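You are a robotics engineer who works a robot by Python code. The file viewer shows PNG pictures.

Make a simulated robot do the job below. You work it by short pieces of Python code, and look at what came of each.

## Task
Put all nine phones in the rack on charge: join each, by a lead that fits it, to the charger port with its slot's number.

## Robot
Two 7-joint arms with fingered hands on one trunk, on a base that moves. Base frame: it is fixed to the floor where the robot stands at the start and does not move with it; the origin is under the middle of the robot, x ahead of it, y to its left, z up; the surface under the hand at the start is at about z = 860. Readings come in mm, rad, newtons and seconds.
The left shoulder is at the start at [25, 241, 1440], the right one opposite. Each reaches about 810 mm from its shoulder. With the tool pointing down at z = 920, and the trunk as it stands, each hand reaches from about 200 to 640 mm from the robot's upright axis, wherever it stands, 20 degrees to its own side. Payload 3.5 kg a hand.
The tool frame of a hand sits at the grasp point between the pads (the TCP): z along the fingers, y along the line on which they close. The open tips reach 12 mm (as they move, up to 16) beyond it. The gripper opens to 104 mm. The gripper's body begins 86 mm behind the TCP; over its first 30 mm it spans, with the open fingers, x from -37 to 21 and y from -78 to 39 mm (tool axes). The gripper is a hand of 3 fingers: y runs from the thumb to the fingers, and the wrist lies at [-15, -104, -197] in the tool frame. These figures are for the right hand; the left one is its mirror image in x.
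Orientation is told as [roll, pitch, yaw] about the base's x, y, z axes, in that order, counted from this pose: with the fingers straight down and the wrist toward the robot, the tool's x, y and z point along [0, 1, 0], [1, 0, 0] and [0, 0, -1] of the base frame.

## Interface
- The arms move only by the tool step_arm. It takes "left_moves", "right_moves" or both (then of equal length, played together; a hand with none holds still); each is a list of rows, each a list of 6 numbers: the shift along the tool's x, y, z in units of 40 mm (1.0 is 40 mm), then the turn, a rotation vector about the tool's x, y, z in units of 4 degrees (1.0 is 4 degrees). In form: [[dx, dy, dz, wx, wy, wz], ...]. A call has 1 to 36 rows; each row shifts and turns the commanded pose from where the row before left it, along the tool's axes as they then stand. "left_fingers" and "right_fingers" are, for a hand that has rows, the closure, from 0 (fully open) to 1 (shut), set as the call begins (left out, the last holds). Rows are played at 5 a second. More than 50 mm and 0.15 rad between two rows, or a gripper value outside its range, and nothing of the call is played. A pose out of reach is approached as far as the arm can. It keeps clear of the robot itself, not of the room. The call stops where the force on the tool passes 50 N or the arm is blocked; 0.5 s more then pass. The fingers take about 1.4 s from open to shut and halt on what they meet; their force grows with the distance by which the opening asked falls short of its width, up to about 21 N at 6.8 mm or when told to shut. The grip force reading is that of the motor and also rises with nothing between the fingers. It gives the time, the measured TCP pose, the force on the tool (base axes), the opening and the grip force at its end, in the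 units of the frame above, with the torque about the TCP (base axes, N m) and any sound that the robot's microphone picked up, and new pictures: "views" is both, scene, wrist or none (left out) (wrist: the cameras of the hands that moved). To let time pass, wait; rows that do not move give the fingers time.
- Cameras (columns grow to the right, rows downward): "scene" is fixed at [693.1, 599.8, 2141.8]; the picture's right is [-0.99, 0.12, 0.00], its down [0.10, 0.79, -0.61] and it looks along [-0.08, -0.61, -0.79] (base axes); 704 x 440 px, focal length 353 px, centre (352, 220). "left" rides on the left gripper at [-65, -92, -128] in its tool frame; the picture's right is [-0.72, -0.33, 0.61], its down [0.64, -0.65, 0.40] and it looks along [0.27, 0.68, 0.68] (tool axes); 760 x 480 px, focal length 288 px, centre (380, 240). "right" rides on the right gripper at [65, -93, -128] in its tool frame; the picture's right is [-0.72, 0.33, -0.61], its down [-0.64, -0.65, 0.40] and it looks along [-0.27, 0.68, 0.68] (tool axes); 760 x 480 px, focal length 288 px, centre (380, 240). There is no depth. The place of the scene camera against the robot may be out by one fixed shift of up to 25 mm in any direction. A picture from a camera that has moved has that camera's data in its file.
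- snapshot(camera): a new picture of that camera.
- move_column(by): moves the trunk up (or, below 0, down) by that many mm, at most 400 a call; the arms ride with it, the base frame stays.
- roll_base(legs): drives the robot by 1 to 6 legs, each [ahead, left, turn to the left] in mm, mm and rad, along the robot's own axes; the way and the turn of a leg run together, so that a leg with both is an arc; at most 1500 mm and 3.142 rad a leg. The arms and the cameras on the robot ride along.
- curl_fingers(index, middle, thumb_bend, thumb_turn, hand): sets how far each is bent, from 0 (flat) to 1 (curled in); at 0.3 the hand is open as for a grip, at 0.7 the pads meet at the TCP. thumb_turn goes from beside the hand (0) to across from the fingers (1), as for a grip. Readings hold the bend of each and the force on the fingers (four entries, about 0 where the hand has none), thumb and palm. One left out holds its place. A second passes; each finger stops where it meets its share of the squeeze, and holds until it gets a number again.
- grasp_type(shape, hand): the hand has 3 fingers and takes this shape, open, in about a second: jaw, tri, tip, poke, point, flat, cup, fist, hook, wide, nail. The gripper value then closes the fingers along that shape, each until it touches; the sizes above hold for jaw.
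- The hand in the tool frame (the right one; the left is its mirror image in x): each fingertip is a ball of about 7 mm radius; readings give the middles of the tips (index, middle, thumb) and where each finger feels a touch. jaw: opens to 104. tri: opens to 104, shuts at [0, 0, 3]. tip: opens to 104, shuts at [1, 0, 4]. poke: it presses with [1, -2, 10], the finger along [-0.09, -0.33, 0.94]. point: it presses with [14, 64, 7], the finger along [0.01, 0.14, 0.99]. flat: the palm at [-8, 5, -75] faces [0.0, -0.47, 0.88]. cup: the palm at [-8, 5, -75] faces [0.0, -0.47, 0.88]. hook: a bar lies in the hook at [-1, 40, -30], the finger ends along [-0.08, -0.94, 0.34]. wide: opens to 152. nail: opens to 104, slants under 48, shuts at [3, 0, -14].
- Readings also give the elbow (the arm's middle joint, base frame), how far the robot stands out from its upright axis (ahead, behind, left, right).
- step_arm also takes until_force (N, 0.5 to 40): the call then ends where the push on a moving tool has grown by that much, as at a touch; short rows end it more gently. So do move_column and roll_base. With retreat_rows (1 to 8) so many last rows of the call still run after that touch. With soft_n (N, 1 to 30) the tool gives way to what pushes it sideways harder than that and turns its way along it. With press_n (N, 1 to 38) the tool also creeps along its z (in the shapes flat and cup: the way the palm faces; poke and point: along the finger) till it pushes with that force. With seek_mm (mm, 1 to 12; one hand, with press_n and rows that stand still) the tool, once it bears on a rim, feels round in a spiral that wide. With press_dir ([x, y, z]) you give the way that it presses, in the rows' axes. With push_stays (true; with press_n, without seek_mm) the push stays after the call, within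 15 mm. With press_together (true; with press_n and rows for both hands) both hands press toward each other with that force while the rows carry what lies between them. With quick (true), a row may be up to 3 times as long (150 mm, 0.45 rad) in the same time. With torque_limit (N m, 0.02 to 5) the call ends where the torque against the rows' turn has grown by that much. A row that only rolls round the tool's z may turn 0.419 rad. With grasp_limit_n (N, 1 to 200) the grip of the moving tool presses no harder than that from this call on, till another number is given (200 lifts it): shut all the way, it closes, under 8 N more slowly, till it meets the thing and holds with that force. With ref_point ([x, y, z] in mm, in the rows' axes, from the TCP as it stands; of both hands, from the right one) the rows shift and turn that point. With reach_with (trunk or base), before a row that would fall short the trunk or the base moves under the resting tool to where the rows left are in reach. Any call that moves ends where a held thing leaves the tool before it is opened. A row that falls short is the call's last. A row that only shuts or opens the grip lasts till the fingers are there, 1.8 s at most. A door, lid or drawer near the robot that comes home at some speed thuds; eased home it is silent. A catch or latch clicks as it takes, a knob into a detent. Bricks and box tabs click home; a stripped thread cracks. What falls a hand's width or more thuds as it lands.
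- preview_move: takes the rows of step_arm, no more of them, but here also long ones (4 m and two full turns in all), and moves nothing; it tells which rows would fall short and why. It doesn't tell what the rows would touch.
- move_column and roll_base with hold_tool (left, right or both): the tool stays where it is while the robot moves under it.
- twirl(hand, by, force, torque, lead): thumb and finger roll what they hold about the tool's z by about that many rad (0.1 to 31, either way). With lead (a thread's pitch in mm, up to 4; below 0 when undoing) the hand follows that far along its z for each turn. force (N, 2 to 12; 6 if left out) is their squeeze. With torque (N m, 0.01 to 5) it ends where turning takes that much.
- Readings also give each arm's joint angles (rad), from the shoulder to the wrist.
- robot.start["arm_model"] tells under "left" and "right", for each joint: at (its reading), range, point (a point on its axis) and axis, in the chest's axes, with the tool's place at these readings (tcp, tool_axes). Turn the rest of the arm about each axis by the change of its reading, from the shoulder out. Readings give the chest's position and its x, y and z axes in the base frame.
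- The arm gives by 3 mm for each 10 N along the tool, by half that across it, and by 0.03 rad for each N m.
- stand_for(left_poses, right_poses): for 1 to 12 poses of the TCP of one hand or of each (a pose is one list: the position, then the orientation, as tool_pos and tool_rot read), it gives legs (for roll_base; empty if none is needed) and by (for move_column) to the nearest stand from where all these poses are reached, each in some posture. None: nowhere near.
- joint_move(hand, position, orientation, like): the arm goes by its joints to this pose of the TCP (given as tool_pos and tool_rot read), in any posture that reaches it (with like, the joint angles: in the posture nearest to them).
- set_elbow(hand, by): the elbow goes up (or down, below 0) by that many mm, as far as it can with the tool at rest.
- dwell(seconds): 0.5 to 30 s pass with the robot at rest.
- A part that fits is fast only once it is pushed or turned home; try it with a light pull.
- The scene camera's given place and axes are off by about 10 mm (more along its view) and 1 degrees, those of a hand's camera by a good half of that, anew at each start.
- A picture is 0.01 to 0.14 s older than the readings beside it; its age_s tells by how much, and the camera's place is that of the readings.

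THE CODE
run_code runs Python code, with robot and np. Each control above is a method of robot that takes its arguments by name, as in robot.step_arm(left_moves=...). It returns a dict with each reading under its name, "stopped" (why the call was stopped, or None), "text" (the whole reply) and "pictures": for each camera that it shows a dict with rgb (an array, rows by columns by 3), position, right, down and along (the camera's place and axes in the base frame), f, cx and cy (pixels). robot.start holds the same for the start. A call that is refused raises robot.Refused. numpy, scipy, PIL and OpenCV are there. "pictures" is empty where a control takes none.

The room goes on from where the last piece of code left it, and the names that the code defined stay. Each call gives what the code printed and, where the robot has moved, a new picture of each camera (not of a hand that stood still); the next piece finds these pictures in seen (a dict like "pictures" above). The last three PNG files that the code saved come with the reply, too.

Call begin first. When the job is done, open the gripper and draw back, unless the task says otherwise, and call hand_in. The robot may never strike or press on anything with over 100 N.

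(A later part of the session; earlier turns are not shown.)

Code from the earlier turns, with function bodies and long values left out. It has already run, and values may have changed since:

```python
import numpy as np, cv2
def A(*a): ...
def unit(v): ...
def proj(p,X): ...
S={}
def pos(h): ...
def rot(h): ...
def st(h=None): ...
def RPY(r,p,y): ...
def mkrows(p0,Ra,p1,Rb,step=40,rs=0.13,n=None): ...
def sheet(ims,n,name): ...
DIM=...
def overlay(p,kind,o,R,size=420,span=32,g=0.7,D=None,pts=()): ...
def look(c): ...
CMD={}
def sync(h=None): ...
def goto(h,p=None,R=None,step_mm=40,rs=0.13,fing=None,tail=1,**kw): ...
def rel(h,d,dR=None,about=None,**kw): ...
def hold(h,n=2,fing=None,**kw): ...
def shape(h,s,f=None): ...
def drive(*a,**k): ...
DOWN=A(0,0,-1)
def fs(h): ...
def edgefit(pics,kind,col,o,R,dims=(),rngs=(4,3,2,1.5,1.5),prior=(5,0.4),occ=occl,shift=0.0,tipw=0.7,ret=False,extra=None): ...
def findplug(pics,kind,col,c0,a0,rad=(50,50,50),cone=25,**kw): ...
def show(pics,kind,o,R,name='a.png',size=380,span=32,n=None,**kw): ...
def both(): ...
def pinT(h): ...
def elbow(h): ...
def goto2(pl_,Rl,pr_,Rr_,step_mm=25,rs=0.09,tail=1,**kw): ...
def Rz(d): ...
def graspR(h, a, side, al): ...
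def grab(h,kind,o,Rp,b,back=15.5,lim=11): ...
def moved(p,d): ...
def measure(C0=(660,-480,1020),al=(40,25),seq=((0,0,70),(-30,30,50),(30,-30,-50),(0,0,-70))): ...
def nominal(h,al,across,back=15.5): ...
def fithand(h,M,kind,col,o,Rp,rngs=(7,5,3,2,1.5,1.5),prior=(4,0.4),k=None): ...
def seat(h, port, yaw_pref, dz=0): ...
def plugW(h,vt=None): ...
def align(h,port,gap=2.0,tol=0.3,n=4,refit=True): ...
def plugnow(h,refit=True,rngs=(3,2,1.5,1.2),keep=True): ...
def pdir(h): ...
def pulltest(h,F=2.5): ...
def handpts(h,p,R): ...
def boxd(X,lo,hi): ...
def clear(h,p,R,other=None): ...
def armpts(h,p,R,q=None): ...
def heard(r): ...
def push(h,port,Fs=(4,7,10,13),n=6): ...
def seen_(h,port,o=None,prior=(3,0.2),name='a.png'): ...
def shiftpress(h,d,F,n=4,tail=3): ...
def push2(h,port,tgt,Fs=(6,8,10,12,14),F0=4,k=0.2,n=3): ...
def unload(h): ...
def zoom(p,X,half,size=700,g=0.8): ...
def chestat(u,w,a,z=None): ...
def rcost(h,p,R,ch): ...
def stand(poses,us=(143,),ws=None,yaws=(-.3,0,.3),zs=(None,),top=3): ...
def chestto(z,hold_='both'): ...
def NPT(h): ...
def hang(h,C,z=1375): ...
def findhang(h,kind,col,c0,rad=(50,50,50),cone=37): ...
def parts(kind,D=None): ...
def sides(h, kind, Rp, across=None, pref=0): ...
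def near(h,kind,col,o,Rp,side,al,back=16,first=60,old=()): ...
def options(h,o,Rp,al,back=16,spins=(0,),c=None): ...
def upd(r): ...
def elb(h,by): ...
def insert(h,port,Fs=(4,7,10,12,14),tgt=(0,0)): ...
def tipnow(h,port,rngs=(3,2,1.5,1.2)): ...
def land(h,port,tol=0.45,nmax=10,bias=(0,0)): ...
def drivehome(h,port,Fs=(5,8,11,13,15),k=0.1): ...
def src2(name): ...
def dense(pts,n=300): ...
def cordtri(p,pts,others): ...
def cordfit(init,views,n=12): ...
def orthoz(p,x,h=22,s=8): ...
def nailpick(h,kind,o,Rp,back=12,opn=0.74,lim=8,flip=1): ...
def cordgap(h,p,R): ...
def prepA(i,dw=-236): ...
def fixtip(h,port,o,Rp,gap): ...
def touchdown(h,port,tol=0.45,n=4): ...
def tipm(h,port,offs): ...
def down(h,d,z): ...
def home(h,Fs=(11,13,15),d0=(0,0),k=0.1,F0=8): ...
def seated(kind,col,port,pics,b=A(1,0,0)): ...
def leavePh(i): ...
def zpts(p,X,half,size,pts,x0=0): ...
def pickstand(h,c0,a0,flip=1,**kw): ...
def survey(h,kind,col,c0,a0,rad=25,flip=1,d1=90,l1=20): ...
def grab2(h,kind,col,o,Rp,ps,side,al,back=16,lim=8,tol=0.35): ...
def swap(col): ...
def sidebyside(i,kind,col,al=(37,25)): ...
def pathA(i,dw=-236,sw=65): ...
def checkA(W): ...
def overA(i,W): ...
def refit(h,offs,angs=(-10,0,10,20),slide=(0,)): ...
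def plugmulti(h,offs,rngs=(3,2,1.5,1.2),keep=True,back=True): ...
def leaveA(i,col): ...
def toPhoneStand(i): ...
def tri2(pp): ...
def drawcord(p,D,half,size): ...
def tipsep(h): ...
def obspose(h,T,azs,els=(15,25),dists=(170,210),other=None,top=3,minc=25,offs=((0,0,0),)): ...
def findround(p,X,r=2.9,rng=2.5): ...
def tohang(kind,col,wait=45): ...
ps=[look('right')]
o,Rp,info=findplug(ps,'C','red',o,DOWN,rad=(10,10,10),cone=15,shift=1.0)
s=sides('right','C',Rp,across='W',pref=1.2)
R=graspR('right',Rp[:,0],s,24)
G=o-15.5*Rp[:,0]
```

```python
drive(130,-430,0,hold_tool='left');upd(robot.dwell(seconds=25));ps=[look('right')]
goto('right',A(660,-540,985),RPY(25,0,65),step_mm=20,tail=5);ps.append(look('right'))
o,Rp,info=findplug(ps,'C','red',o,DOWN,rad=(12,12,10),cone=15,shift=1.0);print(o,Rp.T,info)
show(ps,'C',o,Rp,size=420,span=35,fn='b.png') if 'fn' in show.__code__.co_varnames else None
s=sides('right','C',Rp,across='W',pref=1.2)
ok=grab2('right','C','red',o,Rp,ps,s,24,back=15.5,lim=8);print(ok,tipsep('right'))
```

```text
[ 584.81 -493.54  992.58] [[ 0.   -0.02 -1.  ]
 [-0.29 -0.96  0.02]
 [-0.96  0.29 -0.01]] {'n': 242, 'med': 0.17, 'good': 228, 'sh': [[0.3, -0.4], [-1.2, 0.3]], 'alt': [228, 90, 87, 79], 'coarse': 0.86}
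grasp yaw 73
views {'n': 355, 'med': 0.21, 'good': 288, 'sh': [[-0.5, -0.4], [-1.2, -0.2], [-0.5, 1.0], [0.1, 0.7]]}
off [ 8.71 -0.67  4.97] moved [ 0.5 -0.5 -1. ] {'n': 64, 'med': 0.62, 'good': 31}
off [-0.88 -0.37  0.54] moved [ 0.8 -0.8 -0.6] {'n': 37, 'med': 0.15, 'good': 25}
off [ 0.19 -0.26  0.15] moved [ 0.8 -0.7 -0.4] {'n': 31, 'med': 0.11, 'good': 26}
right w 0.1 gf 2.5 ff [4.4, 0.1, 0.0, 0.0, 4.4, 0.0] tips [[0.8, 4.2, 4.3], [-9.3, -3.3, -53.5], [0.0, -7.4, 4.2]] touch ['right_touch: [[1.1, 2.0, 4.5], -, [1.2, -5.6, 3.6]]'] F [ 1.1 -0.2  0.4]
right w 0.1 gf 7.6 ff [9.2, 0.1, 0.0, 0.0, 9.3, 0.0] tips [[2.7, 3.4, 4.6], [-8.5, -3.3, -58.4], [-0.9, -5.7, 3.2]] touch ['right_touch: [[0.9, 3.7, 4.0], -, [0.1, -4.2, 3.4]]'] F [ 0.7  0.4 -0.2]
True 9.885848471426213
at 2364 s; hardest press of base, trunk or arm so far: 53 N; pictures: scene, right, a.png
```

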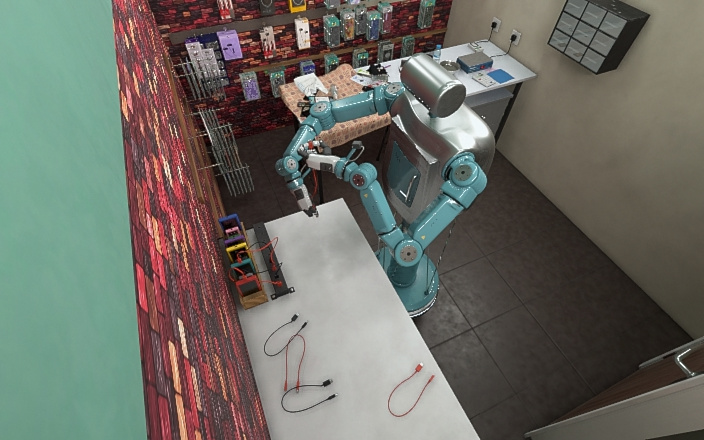

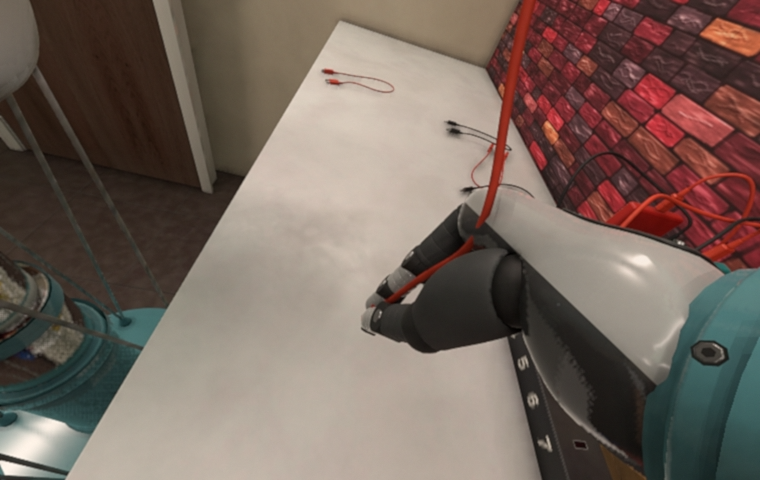

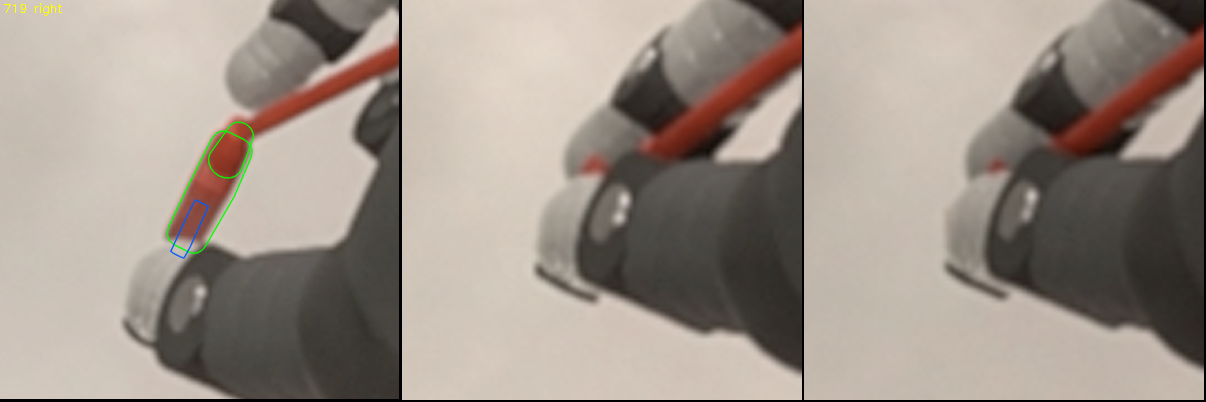

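```python
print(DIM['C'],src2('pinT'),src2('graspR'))
hold('right',4,0.72);sync('right');pa=look('right')
rel('right',-s*40,step_mm=8,tail=3);upd(robot.dwell(seconds=20));ps=[look('right')]
goto('right',A(660,-560,985),RPY(25,0,50),step_mm=20,tail=5);ps.append(look('right'))
goto('right',A(620,-600,985),RPY(25,0,20),step_mm=20,tail=5);ps.append(look('right'))
o,Rp,info=findplug(ps,'C','red',o,DOWN,rad=(12,12,10),cone=15,shift=1.0);print(o,Rp.T,info);show(ps,'C',o,Rp,size=420,span=35);fs('left')
```

```text
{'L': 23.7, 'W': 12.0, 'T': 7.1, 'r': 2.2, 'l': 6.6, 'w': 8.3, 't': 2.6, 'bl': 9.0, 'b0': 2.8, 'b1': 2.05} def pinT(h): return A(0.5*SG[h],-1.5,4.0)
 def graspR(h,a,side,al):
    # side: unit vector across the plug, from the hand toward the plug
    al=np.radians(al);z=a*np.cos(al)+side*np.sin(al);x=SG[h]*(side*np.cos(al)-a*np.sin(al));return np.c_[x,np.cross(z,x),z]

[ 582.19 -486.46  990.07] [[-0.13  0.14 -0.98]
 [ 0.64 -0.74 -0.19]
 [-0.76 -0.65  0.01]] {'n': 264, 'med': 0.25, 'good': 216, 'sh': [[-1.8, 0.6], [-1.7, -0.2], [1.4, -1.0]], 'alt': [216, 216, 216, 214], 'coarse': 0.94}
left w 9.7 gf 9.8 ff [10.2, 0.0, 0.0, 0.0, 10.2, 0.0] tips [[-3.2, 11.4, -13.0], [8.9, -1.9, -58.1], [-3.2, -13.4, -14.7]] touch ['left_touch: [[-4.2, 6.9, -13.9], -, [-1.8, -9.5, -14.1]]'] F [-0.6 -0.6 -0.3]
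at 2393 s; hardest press of base, trunk or arm so far: 53 N; pictures: scene, right, a.png
```

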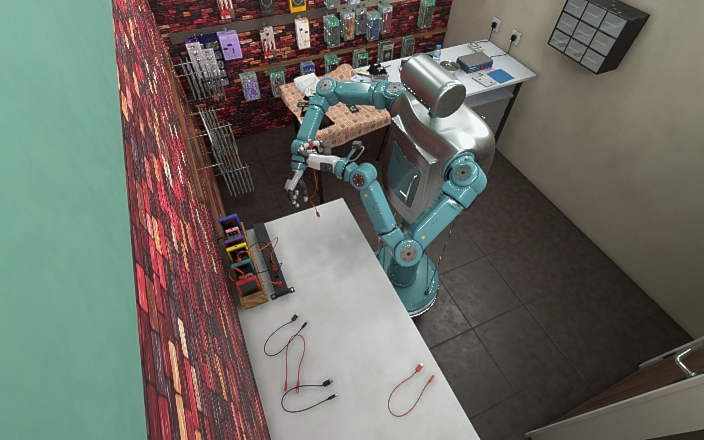

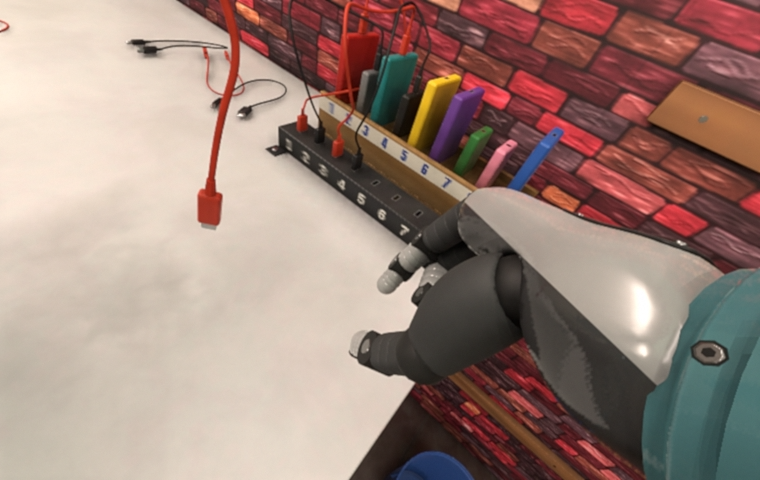

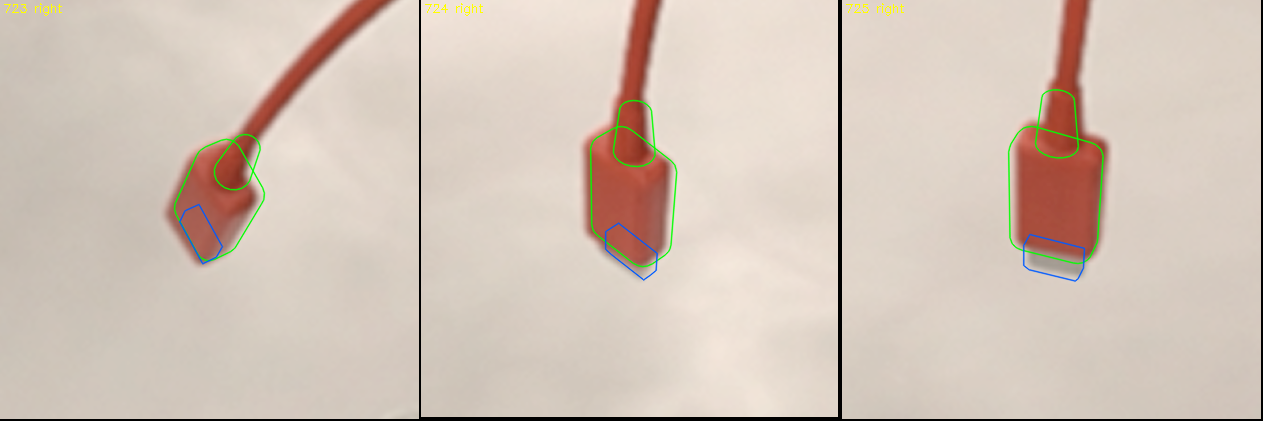

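```python
options('right',o,Rp,25)
s=sides('right','C',Rp,across='W',pref=-0.8);R=graspR('right',Rp[:,0],s,24);G=o-15.5*Rp[:,0]
print(stand([('right',G-R@pinT('right')-s*45,R),('right',G-R@pinT('right'),R),('left',*CMD['left'])],us=(40,70,100,130),ws=(-500,-450,-400,-350),yaws=(-.3,-.15,0,.15),zs=(1330,),top=5))
print([p['nloc'] for p in ps])
```

```text
spin 0 k 2 s -1 across W rpy [ 24.  11. -49.] cord dir [ 0.4  -0.19 -0.9 ] e 0.0 mg 0.28 el [ 408. -771. 1180.] wr [ 467. -498. 1196.]
spin 0 k 1 s -1 across T rpy [36.  1. 41.] cord dir [ 0.59 -0.01 -0.81] e 0.0 mg 0.91 el [ 397. -840. 1235.] wr [ 590. -653. 1158.]
grasp yaw -49
stand [(np.float64(0.35), 40, -350, -0.15, 1330), (np.float64(0.39), 40, -400, -0.15, 1330), (np.float64(0.41), 40, -350, -0.3, 1330), (np.float64(0.43), 70, -350, -0.15, 1330), (np.float64(0.44), 40, -350, 0, 1330)]
(40, -350, -0.15, 1330)
[176, 176, 284]
at 2393 s; hardest press of base, trunk or arm so far: 53 N; pictures: none, as the robot has not moved
```

```python
drive(55,-385,-0.1,hold_tool='left');upd(robot.dwell(seconds=25));ps=[look('right')]
goto('right',A(500,-560,985),RPY(25,0,-35),step_mm=20,tail=5);ps.append(look('right'))
o,Rp,info=findplug(ps,'C','red',o,Rp[:,0],rad=(12,12,10),cone=15,shift=1.0);print(o,Rp.T,info)
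s=sides('right','C',Rp,across='W',pref=-0.8)
ok=grab2('right','C','red',o,Rp,ps,s,24,back=15.5,lim=8);print(ok,tipsep('right'))
```

```text
[ 583.86 -489.45  992.74] [[-0.14  0.13 -0.98]
 [ 0.78 -0.6  -0.19]
 [-0.61 -0.79 -0.02]] {'n': 202, 'med': 0.22, 'good': 167, 'sh': [[-0.9, -0.4], [1.3, 0.0]], 'alt': [167, 166, 107, 69], 'coarse': 0.9}
grasp yaw -37
views {'n': 305, 'med': 0.25, 'good': 227, 'sh': [[0.4, -0.3], [0.2, -0.6], [-0.0, -0.0], [1.2, 1.5]]}
off [8.7  0.17 4.28] moved [-0.3  0.3 -0.8] {'n': 60, 'med': 0.42, 'good': 33}
off [-0.57  0.19  0.15] moved [-0.7 -1.2 -0.3] {'n': 39, 'med': 0.16, 'good': 31}
off [-0.6  -2.19  0.05] moved [-1.9 -0.  -1.1] {'n': 44, 'med': 0.54, 'good': 21}
off [ 0.43  1.42 -0.58] moved [-1.  -0.9 -0.5] {'n': 45, 'med': 0.16, 'good': 36}
off [0.68 0.81 0.7 ] moved [-0.7 -1.1 -0.3] {'n': 41, 'med': 0.21, 'good': 34}
right w 0.3 gf 3.0 ff [3.3, 0.1, 0.0, 0.0, 3.3, 0.0] tips [[2.8, 2.6, 4.3], [-7.4, -3.3, -51.9], [-0.7, -9.8, 3.1]] touch ['right_touch: [[2.4, 2.3, 4.4], -, [0.8, -5.0, 4.1]]'] F [-0.2 -0.   0.4]
right w 0.3 gf 7.3 ff [7.6, 0.1, 0.1, 0.1, 7.7, 0.1] tips [[3.1, 2.9, 3.6], [-7.6, -2.4, -58.0], [0.3, -7.9, 2.9]] touch ['right_touch: [[2.7, 2.4, 4.5], -, [0.9, -5.2, 3.1]]'] F [-0.7  0.1 -0.4]
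True 11.178998166204341
at 2438 s; hardest press of base, trunk or arm so far: 53 N; pictures: scene, right, a.png
```

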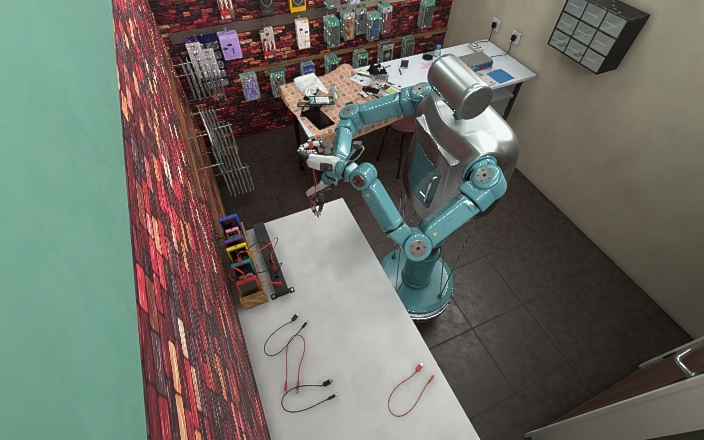

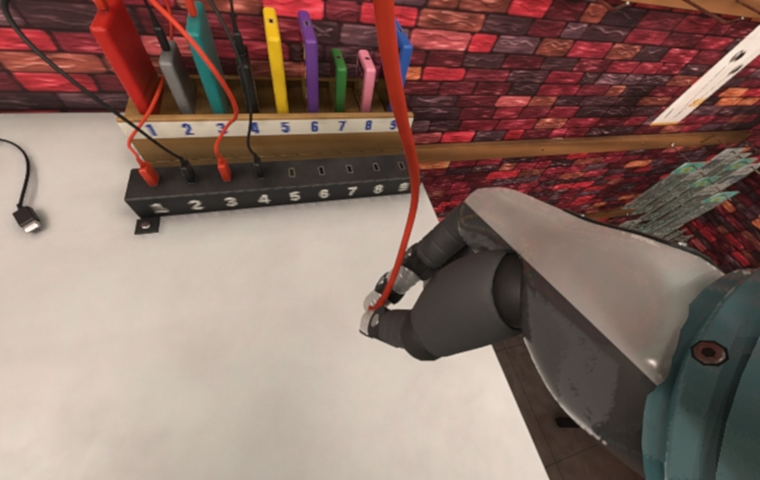

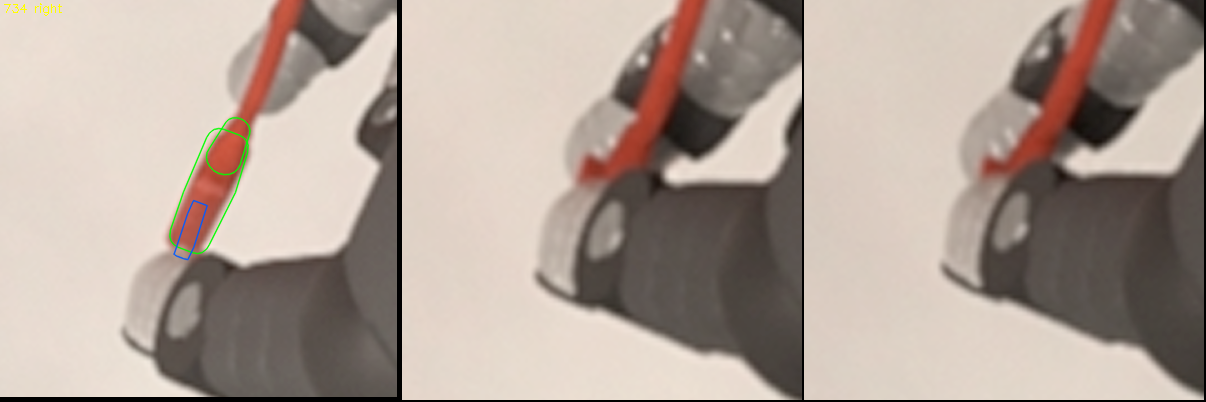

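```python
goto2((600,-400,1250),RPY(-80,0,0),(590,-540,1020),RPY(25,0,-10),step_mm=15,rs=0.07,tail=0)
goto2((640,-380,1080),RPY(-40,-25,10),(600,-540,1040),RPY(25,0,20),step_mm=15,rs=0.07,tail=3);fs('left');fs('right')
a,b=both();G=pos('right')+rot('right')@pinT('right');print(proj(a,G))
sheet([zoom(a,G,35,500),zoom(b,G,35,500)],2,'a.png')
```

```text
left w 9.3 gf 9.5 ff [9.9, 0.1, 0.0, 0.0, 10.6, 0.0] tips [[-4.0, 12.1, -12.8], [8.9, -1.9, -58.1], [-2.9, -13.9, -15.3]] touch ['left_touch: [[-4.2, 6.9, -13.2], -, [-1.6, -9.5, -14.2]]'] F [-0.1  0.   0.1]
right w 0.3 gf 7.7 ff [8.9, 0.0, 0.0, 0.1, 8.9, 0.1] tips [[2.1, 3.2, 3.6], [-7.6, -2.4, -58.0], [-1.2, -8.9, 3.5]] touch ['right_touch: [[1.9, 1.5, 3.9], -, [-0.5, -4.6, 2.7]]'] F [-0.9 -0.5 -0.7]
[668.85 347.09]
at 2444 s; hardest press of base, trunk or arm so far: 53 N; pictures: scene, right, left, a.png
```

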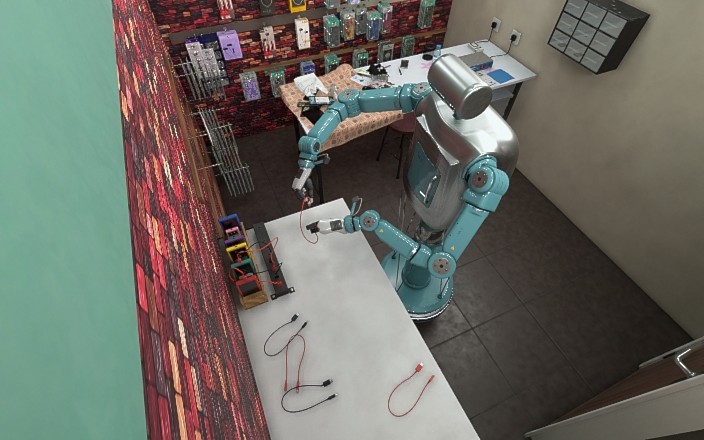

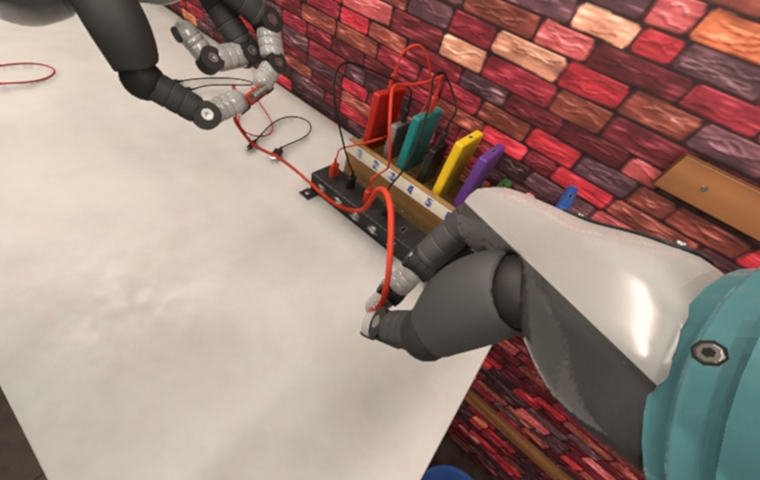

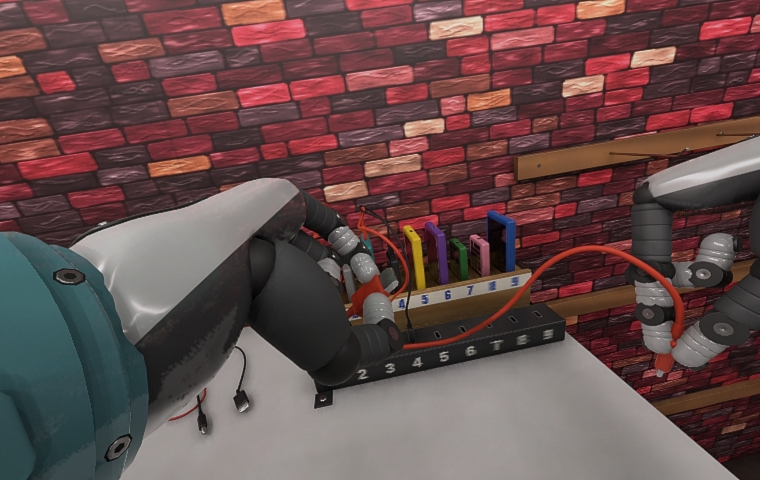

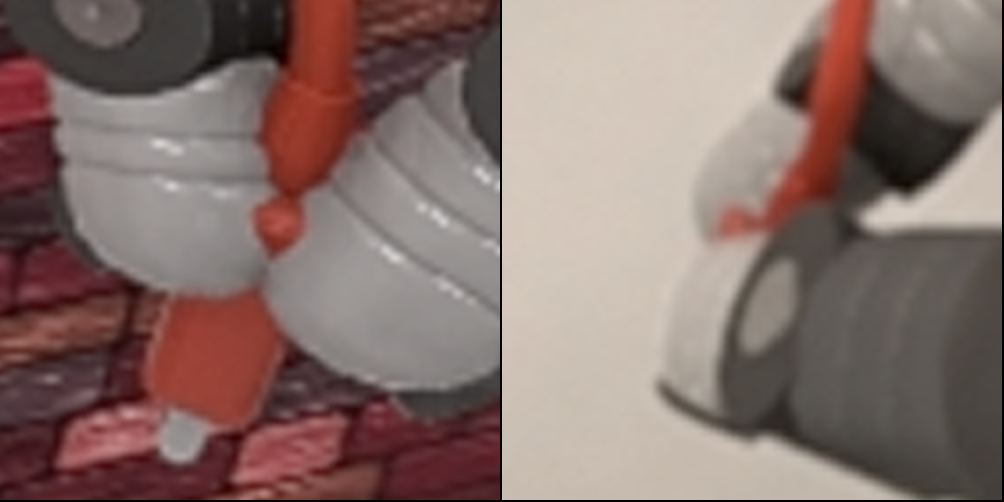

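```python
goto2((600,-420,1250),RPY(-80,0,0),(590,-520,1020),RPY(25,0,-20),step_mm=15,rs=0.07,tail=0)
goto2((590,-500,1375),RPY(-90,0,0),(584,-490,1014),RPY(24,0,-50),step_mm=12,rs=0.07,tail=3);fs('left');fs('right')
hold('right',4,0.72);sync('right');sd=rot('right')[:,0].copy();sd[2]=0;sd=unit(sd)
rel('right',-sd*50,step_mm=8,tail=3)
goto('right',A(560,-590,985),RPY(25,0,-10),step_mm=20);drive(110,-410,0,hold_tool='left');upd(robot.dwell(seconds=25))
o,Rp,ps=findhang('right','C','red',(585,-492,992),rad=(15,15,12),cone=20);options('right',o,Rp,25);show(ps,'C',o,Rp,size=420,span=35)
```

```text
left w 9.9 gf 9.5 ff [10.8, 0.1, 0.0, 0.1, 10.9, 0.0] tips [[-3.4, 11.3, -13.5], [8.9, -1.9, -58.1], [-3.1, -14.0, -14.4]] touch ['left_touch: [[-3.8, 6.1, -13.0], -, [-3.6, -9.0, -14.9]]'] F [0.5 0.7 0.5]
right w 0.3 gf 8.0 ff [9.1, 0.0, 0.1, 0.0, 9.2, 0.1] tips [[2.4, 3.4, 4.1], [-7.6, -2.4, -58.0], [-1.2, -8.9, 3.5]] touch ['right_touch: [[0.2, 1.5, 4.0], -, [0.0, -5.3, 2.7]]'] F [-0.2 -0.  -1. ]
hanging [ 587.21 -495.32  991.8 ] a [-0.14  0.17 -0.97] b [ 0.54 -0.81 -0.22] c [-0.83 -0.56  0.02] {'n': 217, 'med': 0.2, 'good': 190, 'sh': [[1.6, -0.3], [-2.8, -0.5]], 'alt': [190, 190, 180, 81], 'coarse': 0.97}
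spin 0 k 2 s -1 across W rpy [ 24.  13. -56.] cord dir [ 0.39 -0.22 -0.89] e 0.0 mg 0.25 el [ 386. -760. 1168.] wr [ 477. -498. 1201.]
spin 0 k 1 s -1 across T rpy [38.  1. 34.] cord dir [ 0.61 -0.02 -0.79] e 0.0 mg 0.79 el [ 380. -836. 1250.] wr [ 581. -665. 1156.]
at 2488 s; hardest press of base, trunk or arm so far: 53 N; pictures: scene, right, left, a.png
```

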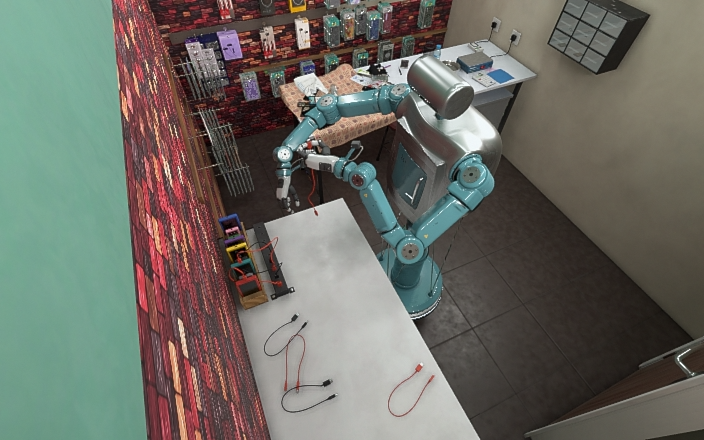

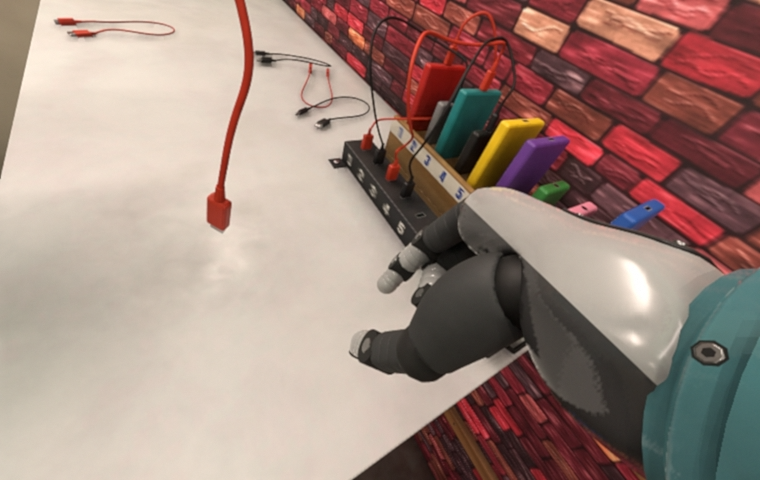

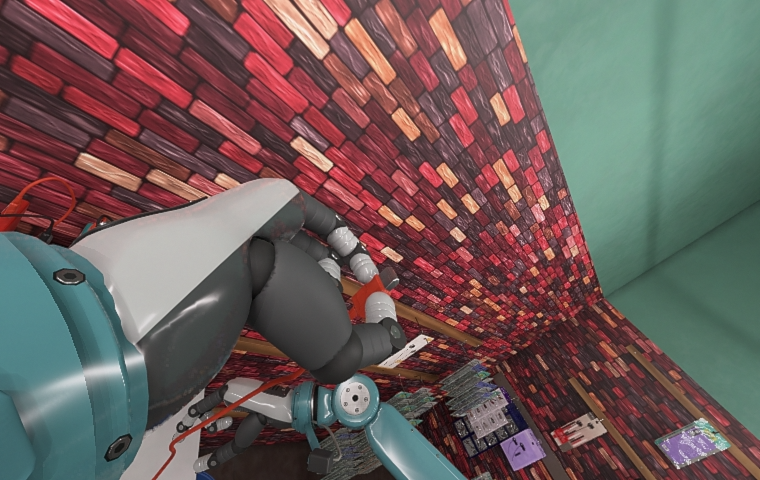

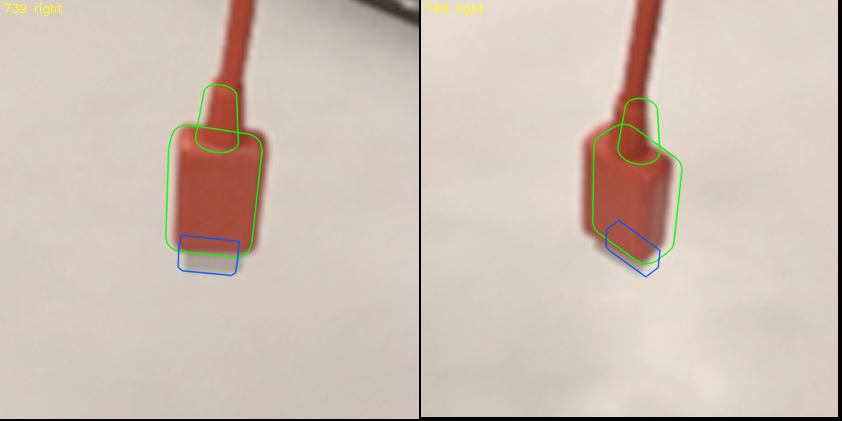

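```python
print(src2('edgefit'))
ps.append(look('right'))
goto('right',A(540,-590,985),RPY(25,0,-25),step_mm=20,tail=5);ps.append(look('right'))
goto('right',A(500,-550,985),RPY(25,0,-50),step_mm=20,tail=5);ps.append(look('right'))
o1,R1,info=edgefit(ps,'C','red',o,Rp,prior=(10,0.5),rngs=(6,4,3,2,1.5));print(o1,R1.T,info,[p['nloc'] for p in ps]);show(ps,'C',o1,R1,size=300,span=28)
```

```text
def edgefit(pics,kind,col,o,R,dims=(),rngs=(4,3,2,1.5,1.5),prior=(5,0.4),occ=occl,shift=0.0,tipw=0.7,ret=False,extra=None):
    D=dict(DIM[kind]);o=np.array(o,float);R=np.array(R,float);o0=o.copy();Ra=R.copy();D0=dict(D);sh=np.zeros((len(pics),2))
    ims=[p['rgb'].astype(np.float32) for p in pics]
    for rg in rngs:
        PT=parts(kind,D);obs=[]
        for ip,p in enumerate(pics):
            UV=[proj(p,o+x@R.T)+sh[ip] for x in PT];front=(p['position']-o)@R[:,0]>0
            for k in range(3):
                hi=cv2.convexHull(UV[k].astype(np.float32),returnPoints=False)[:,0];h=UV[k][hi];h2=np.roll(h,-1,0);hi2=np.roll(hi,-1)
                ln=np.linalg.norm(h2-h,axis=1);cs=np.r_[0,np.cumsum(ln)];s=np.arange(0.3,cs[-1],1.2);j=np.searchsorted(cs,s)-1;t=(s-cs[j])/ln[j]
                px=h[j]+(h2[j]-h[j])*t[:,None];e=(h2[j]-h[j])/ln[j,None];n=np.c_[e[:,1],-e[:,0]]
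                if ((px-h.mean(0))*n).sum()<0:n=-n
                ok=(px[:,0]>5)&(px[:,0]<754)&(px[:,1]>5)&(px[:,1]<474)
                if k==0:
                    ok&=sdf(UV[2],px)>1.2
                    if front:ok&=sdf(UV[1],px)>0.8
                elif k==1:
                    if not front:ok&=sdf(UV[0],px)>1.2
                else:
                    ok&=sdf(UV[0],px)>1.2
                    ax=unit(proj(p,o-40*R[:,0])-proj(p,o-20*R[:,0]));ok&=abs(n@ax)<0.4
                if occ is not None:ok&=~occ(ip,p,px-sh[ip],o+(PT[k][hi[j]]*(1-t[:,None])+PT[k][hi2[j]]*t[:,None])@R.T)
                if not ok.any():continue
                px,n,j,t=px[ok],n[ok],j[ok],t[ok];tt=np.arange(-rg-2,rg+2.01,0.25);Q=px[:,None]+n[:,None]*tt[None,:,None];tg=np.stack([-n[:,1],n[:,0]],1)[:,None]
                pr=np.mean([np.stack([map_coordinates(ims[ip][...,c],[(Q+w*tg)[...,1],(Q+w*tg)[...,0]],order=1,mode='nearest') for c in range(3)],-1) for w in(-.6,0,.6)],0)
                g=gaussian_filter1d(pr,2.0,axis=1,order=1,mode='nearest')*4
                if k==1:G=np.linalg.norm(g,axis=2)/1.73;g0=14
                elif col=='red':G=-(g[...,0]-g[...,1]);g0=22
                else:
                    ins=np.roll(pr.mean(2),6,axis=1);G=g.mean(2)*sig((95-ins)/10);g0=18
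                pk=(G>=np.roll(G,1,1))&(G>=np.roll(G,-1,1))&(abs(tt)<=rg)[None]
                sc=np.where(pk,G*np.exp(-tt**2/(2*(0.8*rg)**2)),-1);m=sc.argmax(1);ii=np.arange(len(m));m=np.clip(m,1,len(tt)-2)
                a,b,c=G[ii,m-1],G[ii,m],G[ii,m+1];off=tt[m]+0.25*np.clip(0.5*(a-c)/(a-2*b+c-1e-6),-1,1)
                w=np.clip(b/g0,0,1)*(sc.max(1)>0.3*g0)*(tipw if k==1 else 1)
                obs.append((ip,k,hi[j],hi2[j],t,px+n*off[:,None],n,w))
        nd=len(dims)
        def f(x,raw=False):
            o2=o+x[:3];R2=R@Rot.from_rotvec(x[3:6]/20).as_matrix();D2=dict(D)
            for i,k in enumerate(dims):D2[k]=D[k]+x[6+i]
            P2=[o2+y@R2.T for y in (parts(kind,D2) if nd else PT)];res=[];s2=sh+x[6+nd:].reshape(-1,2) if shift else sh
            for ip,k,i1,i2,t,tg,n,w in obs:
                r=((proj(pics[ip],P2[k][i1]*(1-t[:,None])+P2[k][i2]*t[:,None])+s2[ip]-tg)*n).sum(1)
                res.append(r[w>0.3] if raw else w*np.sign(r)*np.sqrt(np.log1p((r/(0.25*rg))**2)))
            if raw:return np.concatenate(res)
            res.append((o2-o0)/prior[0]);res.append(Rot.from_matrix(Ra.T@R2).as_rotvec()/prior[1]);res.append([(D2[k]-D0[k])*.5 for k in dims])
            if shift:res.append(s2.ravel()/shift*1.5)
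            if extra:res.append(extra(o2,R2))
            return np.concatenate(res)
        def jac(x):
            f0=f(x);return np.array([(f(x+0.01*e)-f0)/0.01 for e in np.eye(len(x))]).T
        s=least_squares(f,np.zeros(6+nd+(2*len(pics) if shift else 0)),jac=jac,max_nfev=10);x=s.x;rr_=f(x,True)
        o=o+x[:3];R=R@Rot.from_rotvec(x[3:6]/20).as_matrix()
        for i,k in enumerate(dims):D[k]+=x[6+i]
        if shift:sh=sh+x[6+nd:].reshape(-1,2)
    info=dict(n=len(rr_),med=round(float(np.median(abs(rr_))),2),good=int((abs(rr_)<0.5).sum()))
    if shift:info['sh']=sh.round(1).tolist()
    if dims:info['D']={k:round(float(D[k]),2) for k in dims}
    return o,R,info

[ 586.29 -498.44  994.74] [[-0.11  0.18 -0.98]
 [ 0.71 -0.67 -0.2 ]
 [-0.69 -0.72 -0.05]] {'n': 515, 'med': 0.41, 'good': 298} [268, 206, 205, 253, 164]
at 2493 s; hardest press of base, trunk or arm so far: 53 N; pictures: scene, right, a.png
```

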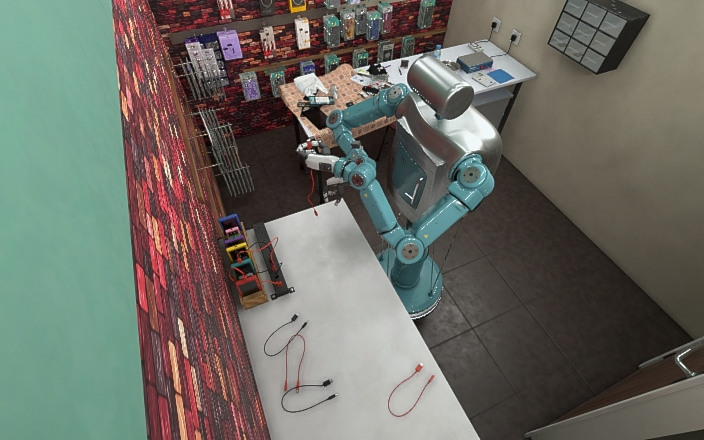

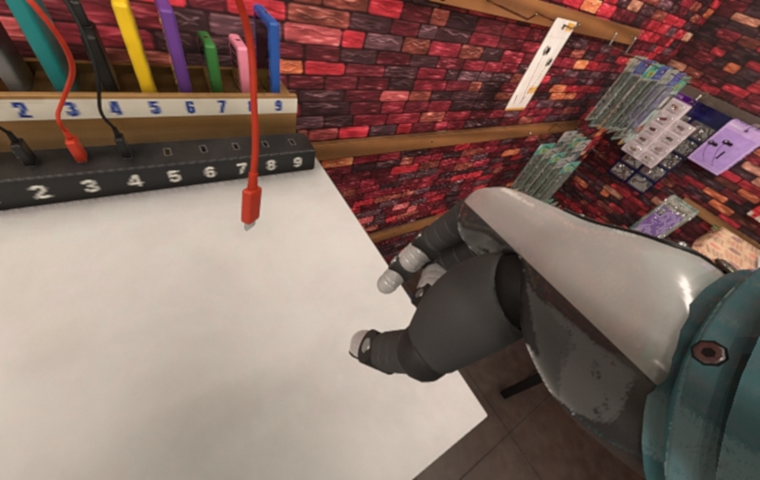

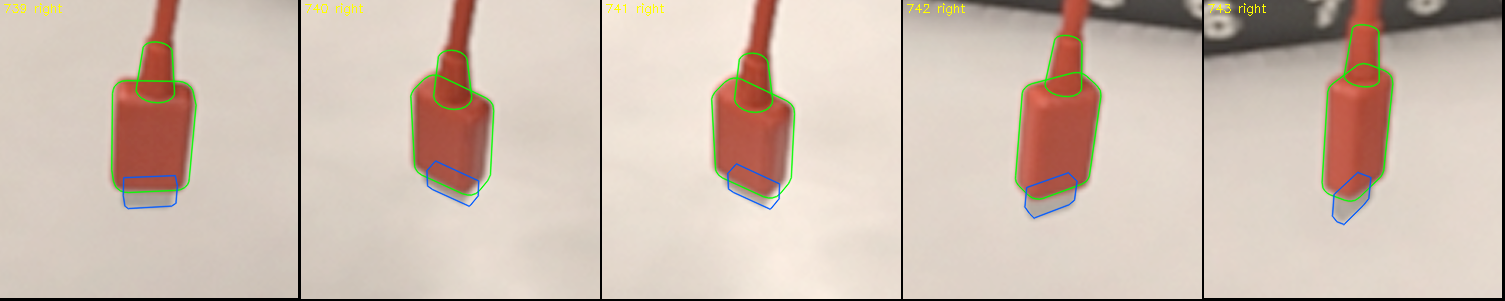

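```python
goto('right',A(520,-520,985),RPY(25,0,-55),step_mm=20,tail=5);ps.append(look('right'))
o1,R1,info=edgefit(ps,'C','red',o1,R1,prior=(10,0.5),dims=('W','T','L'),rngs=(3,2,1.5,1.5),shift=0.3);print(o1,R1.T,info)
drive(55,-385,-0.1,hold_tool='both');upd(robot.dwell(seconds=20))
h='right';s=sides(h,'C',R1,across='W',pref=-0.8);R=graspR(h,R1[:,0],s,24);G=o1-15.5*R1[:,0];V=[]
for dd in (60,35,18):
    goto(h,G-R@pinT(h)-s*dd,R,step_mm=12,tail=5);V.append(look(h))
o2,R2,info=edgefit(V,'C','red',o1,R1,prior=(3,0.2),rngs=(7,5,3,2,1.5),shift=0.3);print(o2,R2.T,info);show(V,'C',o2,R2,size=420,span=25)
```

```text
[ 585.84 -498.31  995.32] [[-0.14  0.17 -0.97]
 [ 0.64 -0.74 -0.22]
 [-0.76 -0.65 -0.01]] {'n': 650, 'med': 0.19, 'good': 557, 'sh': [[0.1, 0.2], [-0.3, -0.1], [-0.3, -0.1], [0.4, 0.8], [0.4, -0.3], [-1.0, -0.8]], 'D': {'W': 11.35, 'T': 6.72, 'L': 23.55}}
grasp yaw -49
[ 587.8  -499.42  993.01] [[-0.08  0.15 -0.98]
 [ 0.75 -0.65 -0.16]
 [-0.66 -0.75 -0.06]] {'n': 168, 'med': 0.26, 'good': 118, 'sh': [[-0.0, -0.0], [-0.0, -0.0], [0.1, 0.1]]}
at 2523 s; hardest press of base, trunk or arm so far: 53 N; pictures: scene, right, a.png
```

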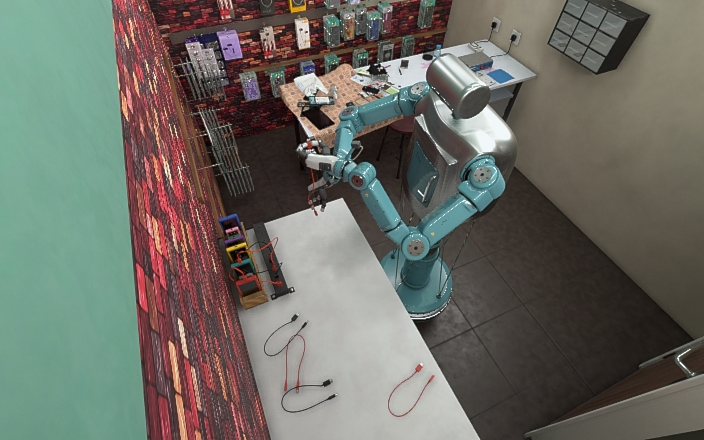

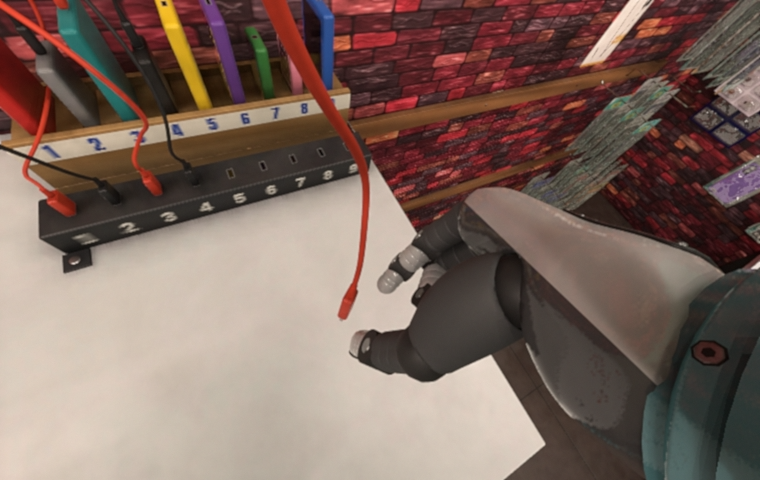

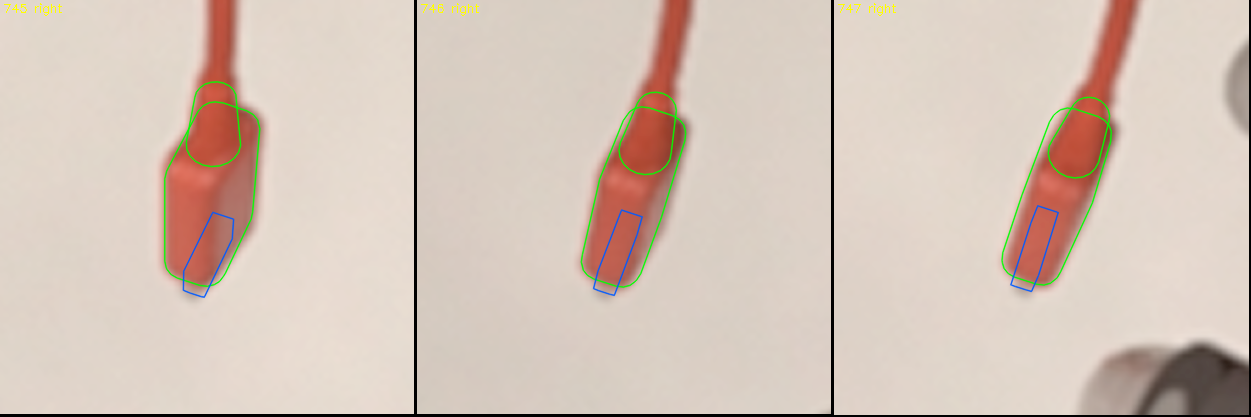

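```python
DIM['C2']=dict(DIM['C'],W=11.35,T=6.6,L=23.55)
o2,R2,info=edgefit(V,'C2','red',o2,R1,prior=(3,0.1),rngs=(3,2,1.5,1.2),shift=0.3);print(o2,R2.T,info)
s=sides(h,'C',R2,across='W',pref=-0.8);R=graspR(h,R2[:,0],s,24);G=o2-15.5*R2[:,0]
goto(h,G-R@pinT(h)-s*8,R,step_mm=6,rs=0.05,tail=4);I=[]
for it in range(4):
    b=look(h);o3,R3,i2=edgefit([b],'C2','red',o2,R2,prior=(0.8,0.03),rngs=(4,3,2,1.5))
    d=o3-15.5*R3[:,0]-(b['vt'][0]+b['vt'][1]@pinT(h));print('off',b['vt'][1].T@d,'moved',(o3-o2).round(1),i2)
    if it and abs(d@s)<0.35 and np.linalg.norm(d)<1.5:break
    rel(h,d,step_mm=4,tail=4)
I.append(overlay(b,'C2',o3,R3,size=380,span=28));Gp=o3-15.5*R3[:,0]
for c in (0.82,0.86,0.895,0.93):
    hold(h,4,c,grasp_limit_n=3);fs(h);b=look(h);I.append(overlay(b,'C2',o3,R3,size=380,span=28))
    if S['right_finger forces'][0]>0.5:break
sheet(I,3,'a.png')
```

```text
[ 587.16 -499.36  992.97] [[-0.12  0.17 -0.98]
 [ 0.63 -0.75 -0.2 ]
 [-0.77 -0.64 -0.01]] {'n': 163, 'med': 0.18, 'good': 139, 'sh': [[-0.2, -0.1], [0.1, 0.0], [0.3, 0.1]]}
grasp yaw -50
off [7.16 0.14 3.99] moved [-0.  -0.4 -0.9] {'n': 53, 'med': 0.39, 'good': 48}
off [-1.36 -0.02 -0.3 ] moved [-0.2 -0.4 -0.5] {'n': 31, 'med': 0.22, 'good': 27}
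off [0.69 0.32 0.17] moved [ 0.3 -0.7 -0.8] {'n': 42, 'med': 0.35, 'good': 39}
off [-0.05 -0.01 -0.49] moved [-0.  -0.6 -0.7] {'n': 40, 'med': 0.38, 'good': 32}
right w 17.3 gf 0.0 ff [0.1, 0.0, 0.0, 0.0, 0.0, 0.2] tips [[-0.4, 16.5, 3.6], [-8.7, -3.8, -47.7], [-0.8, -17.1, 3.0]] touch [] F [ 0.1 -0.4  0. ]
right w 15.9 gf 0.0 ff [0.0, 0.0, 0.1, 0.0, 0.1, 0.1] tips [[0.7, 14.3, 3.6], [-8.7, -3.8, -47.7], [-0.1, -15.3, 3.3]] touch [] F [ 0.3  0.5 -0.6]
right w 12.7 gf 2.7 ff [0.4, 0.1, 0.0, 0.1, 0.4, 0.0] tips [[1.5, 9.5, 3.0], [-8.9, -3.2, -52.2], [0.1, -10.7, 1.5]] touch ['right_touch: [[2.2, 4.1, 3.1], -, [-0.8, -3.7, 1.7]]'] F [0.  0.1 0.5]
right w 7.7 gf 1.7 ff [1.4, 0.0, 0.0, 0.1, 1.3, 0.0] tips [[1.1, 9.6, 4.1], [-8.7, -3.9, -52.5], [0.2, -9.6, 3.1]] touch ['right_touch: [[0.4, 3.9, 4.1], -, [-0.9, -4.0, 1.7]]'] F [-0.2 -0.8 -0.4]
at 2534 s; hardest press of base, trunk or arm so far: 53 N; pictures: scene, right, a.png
```

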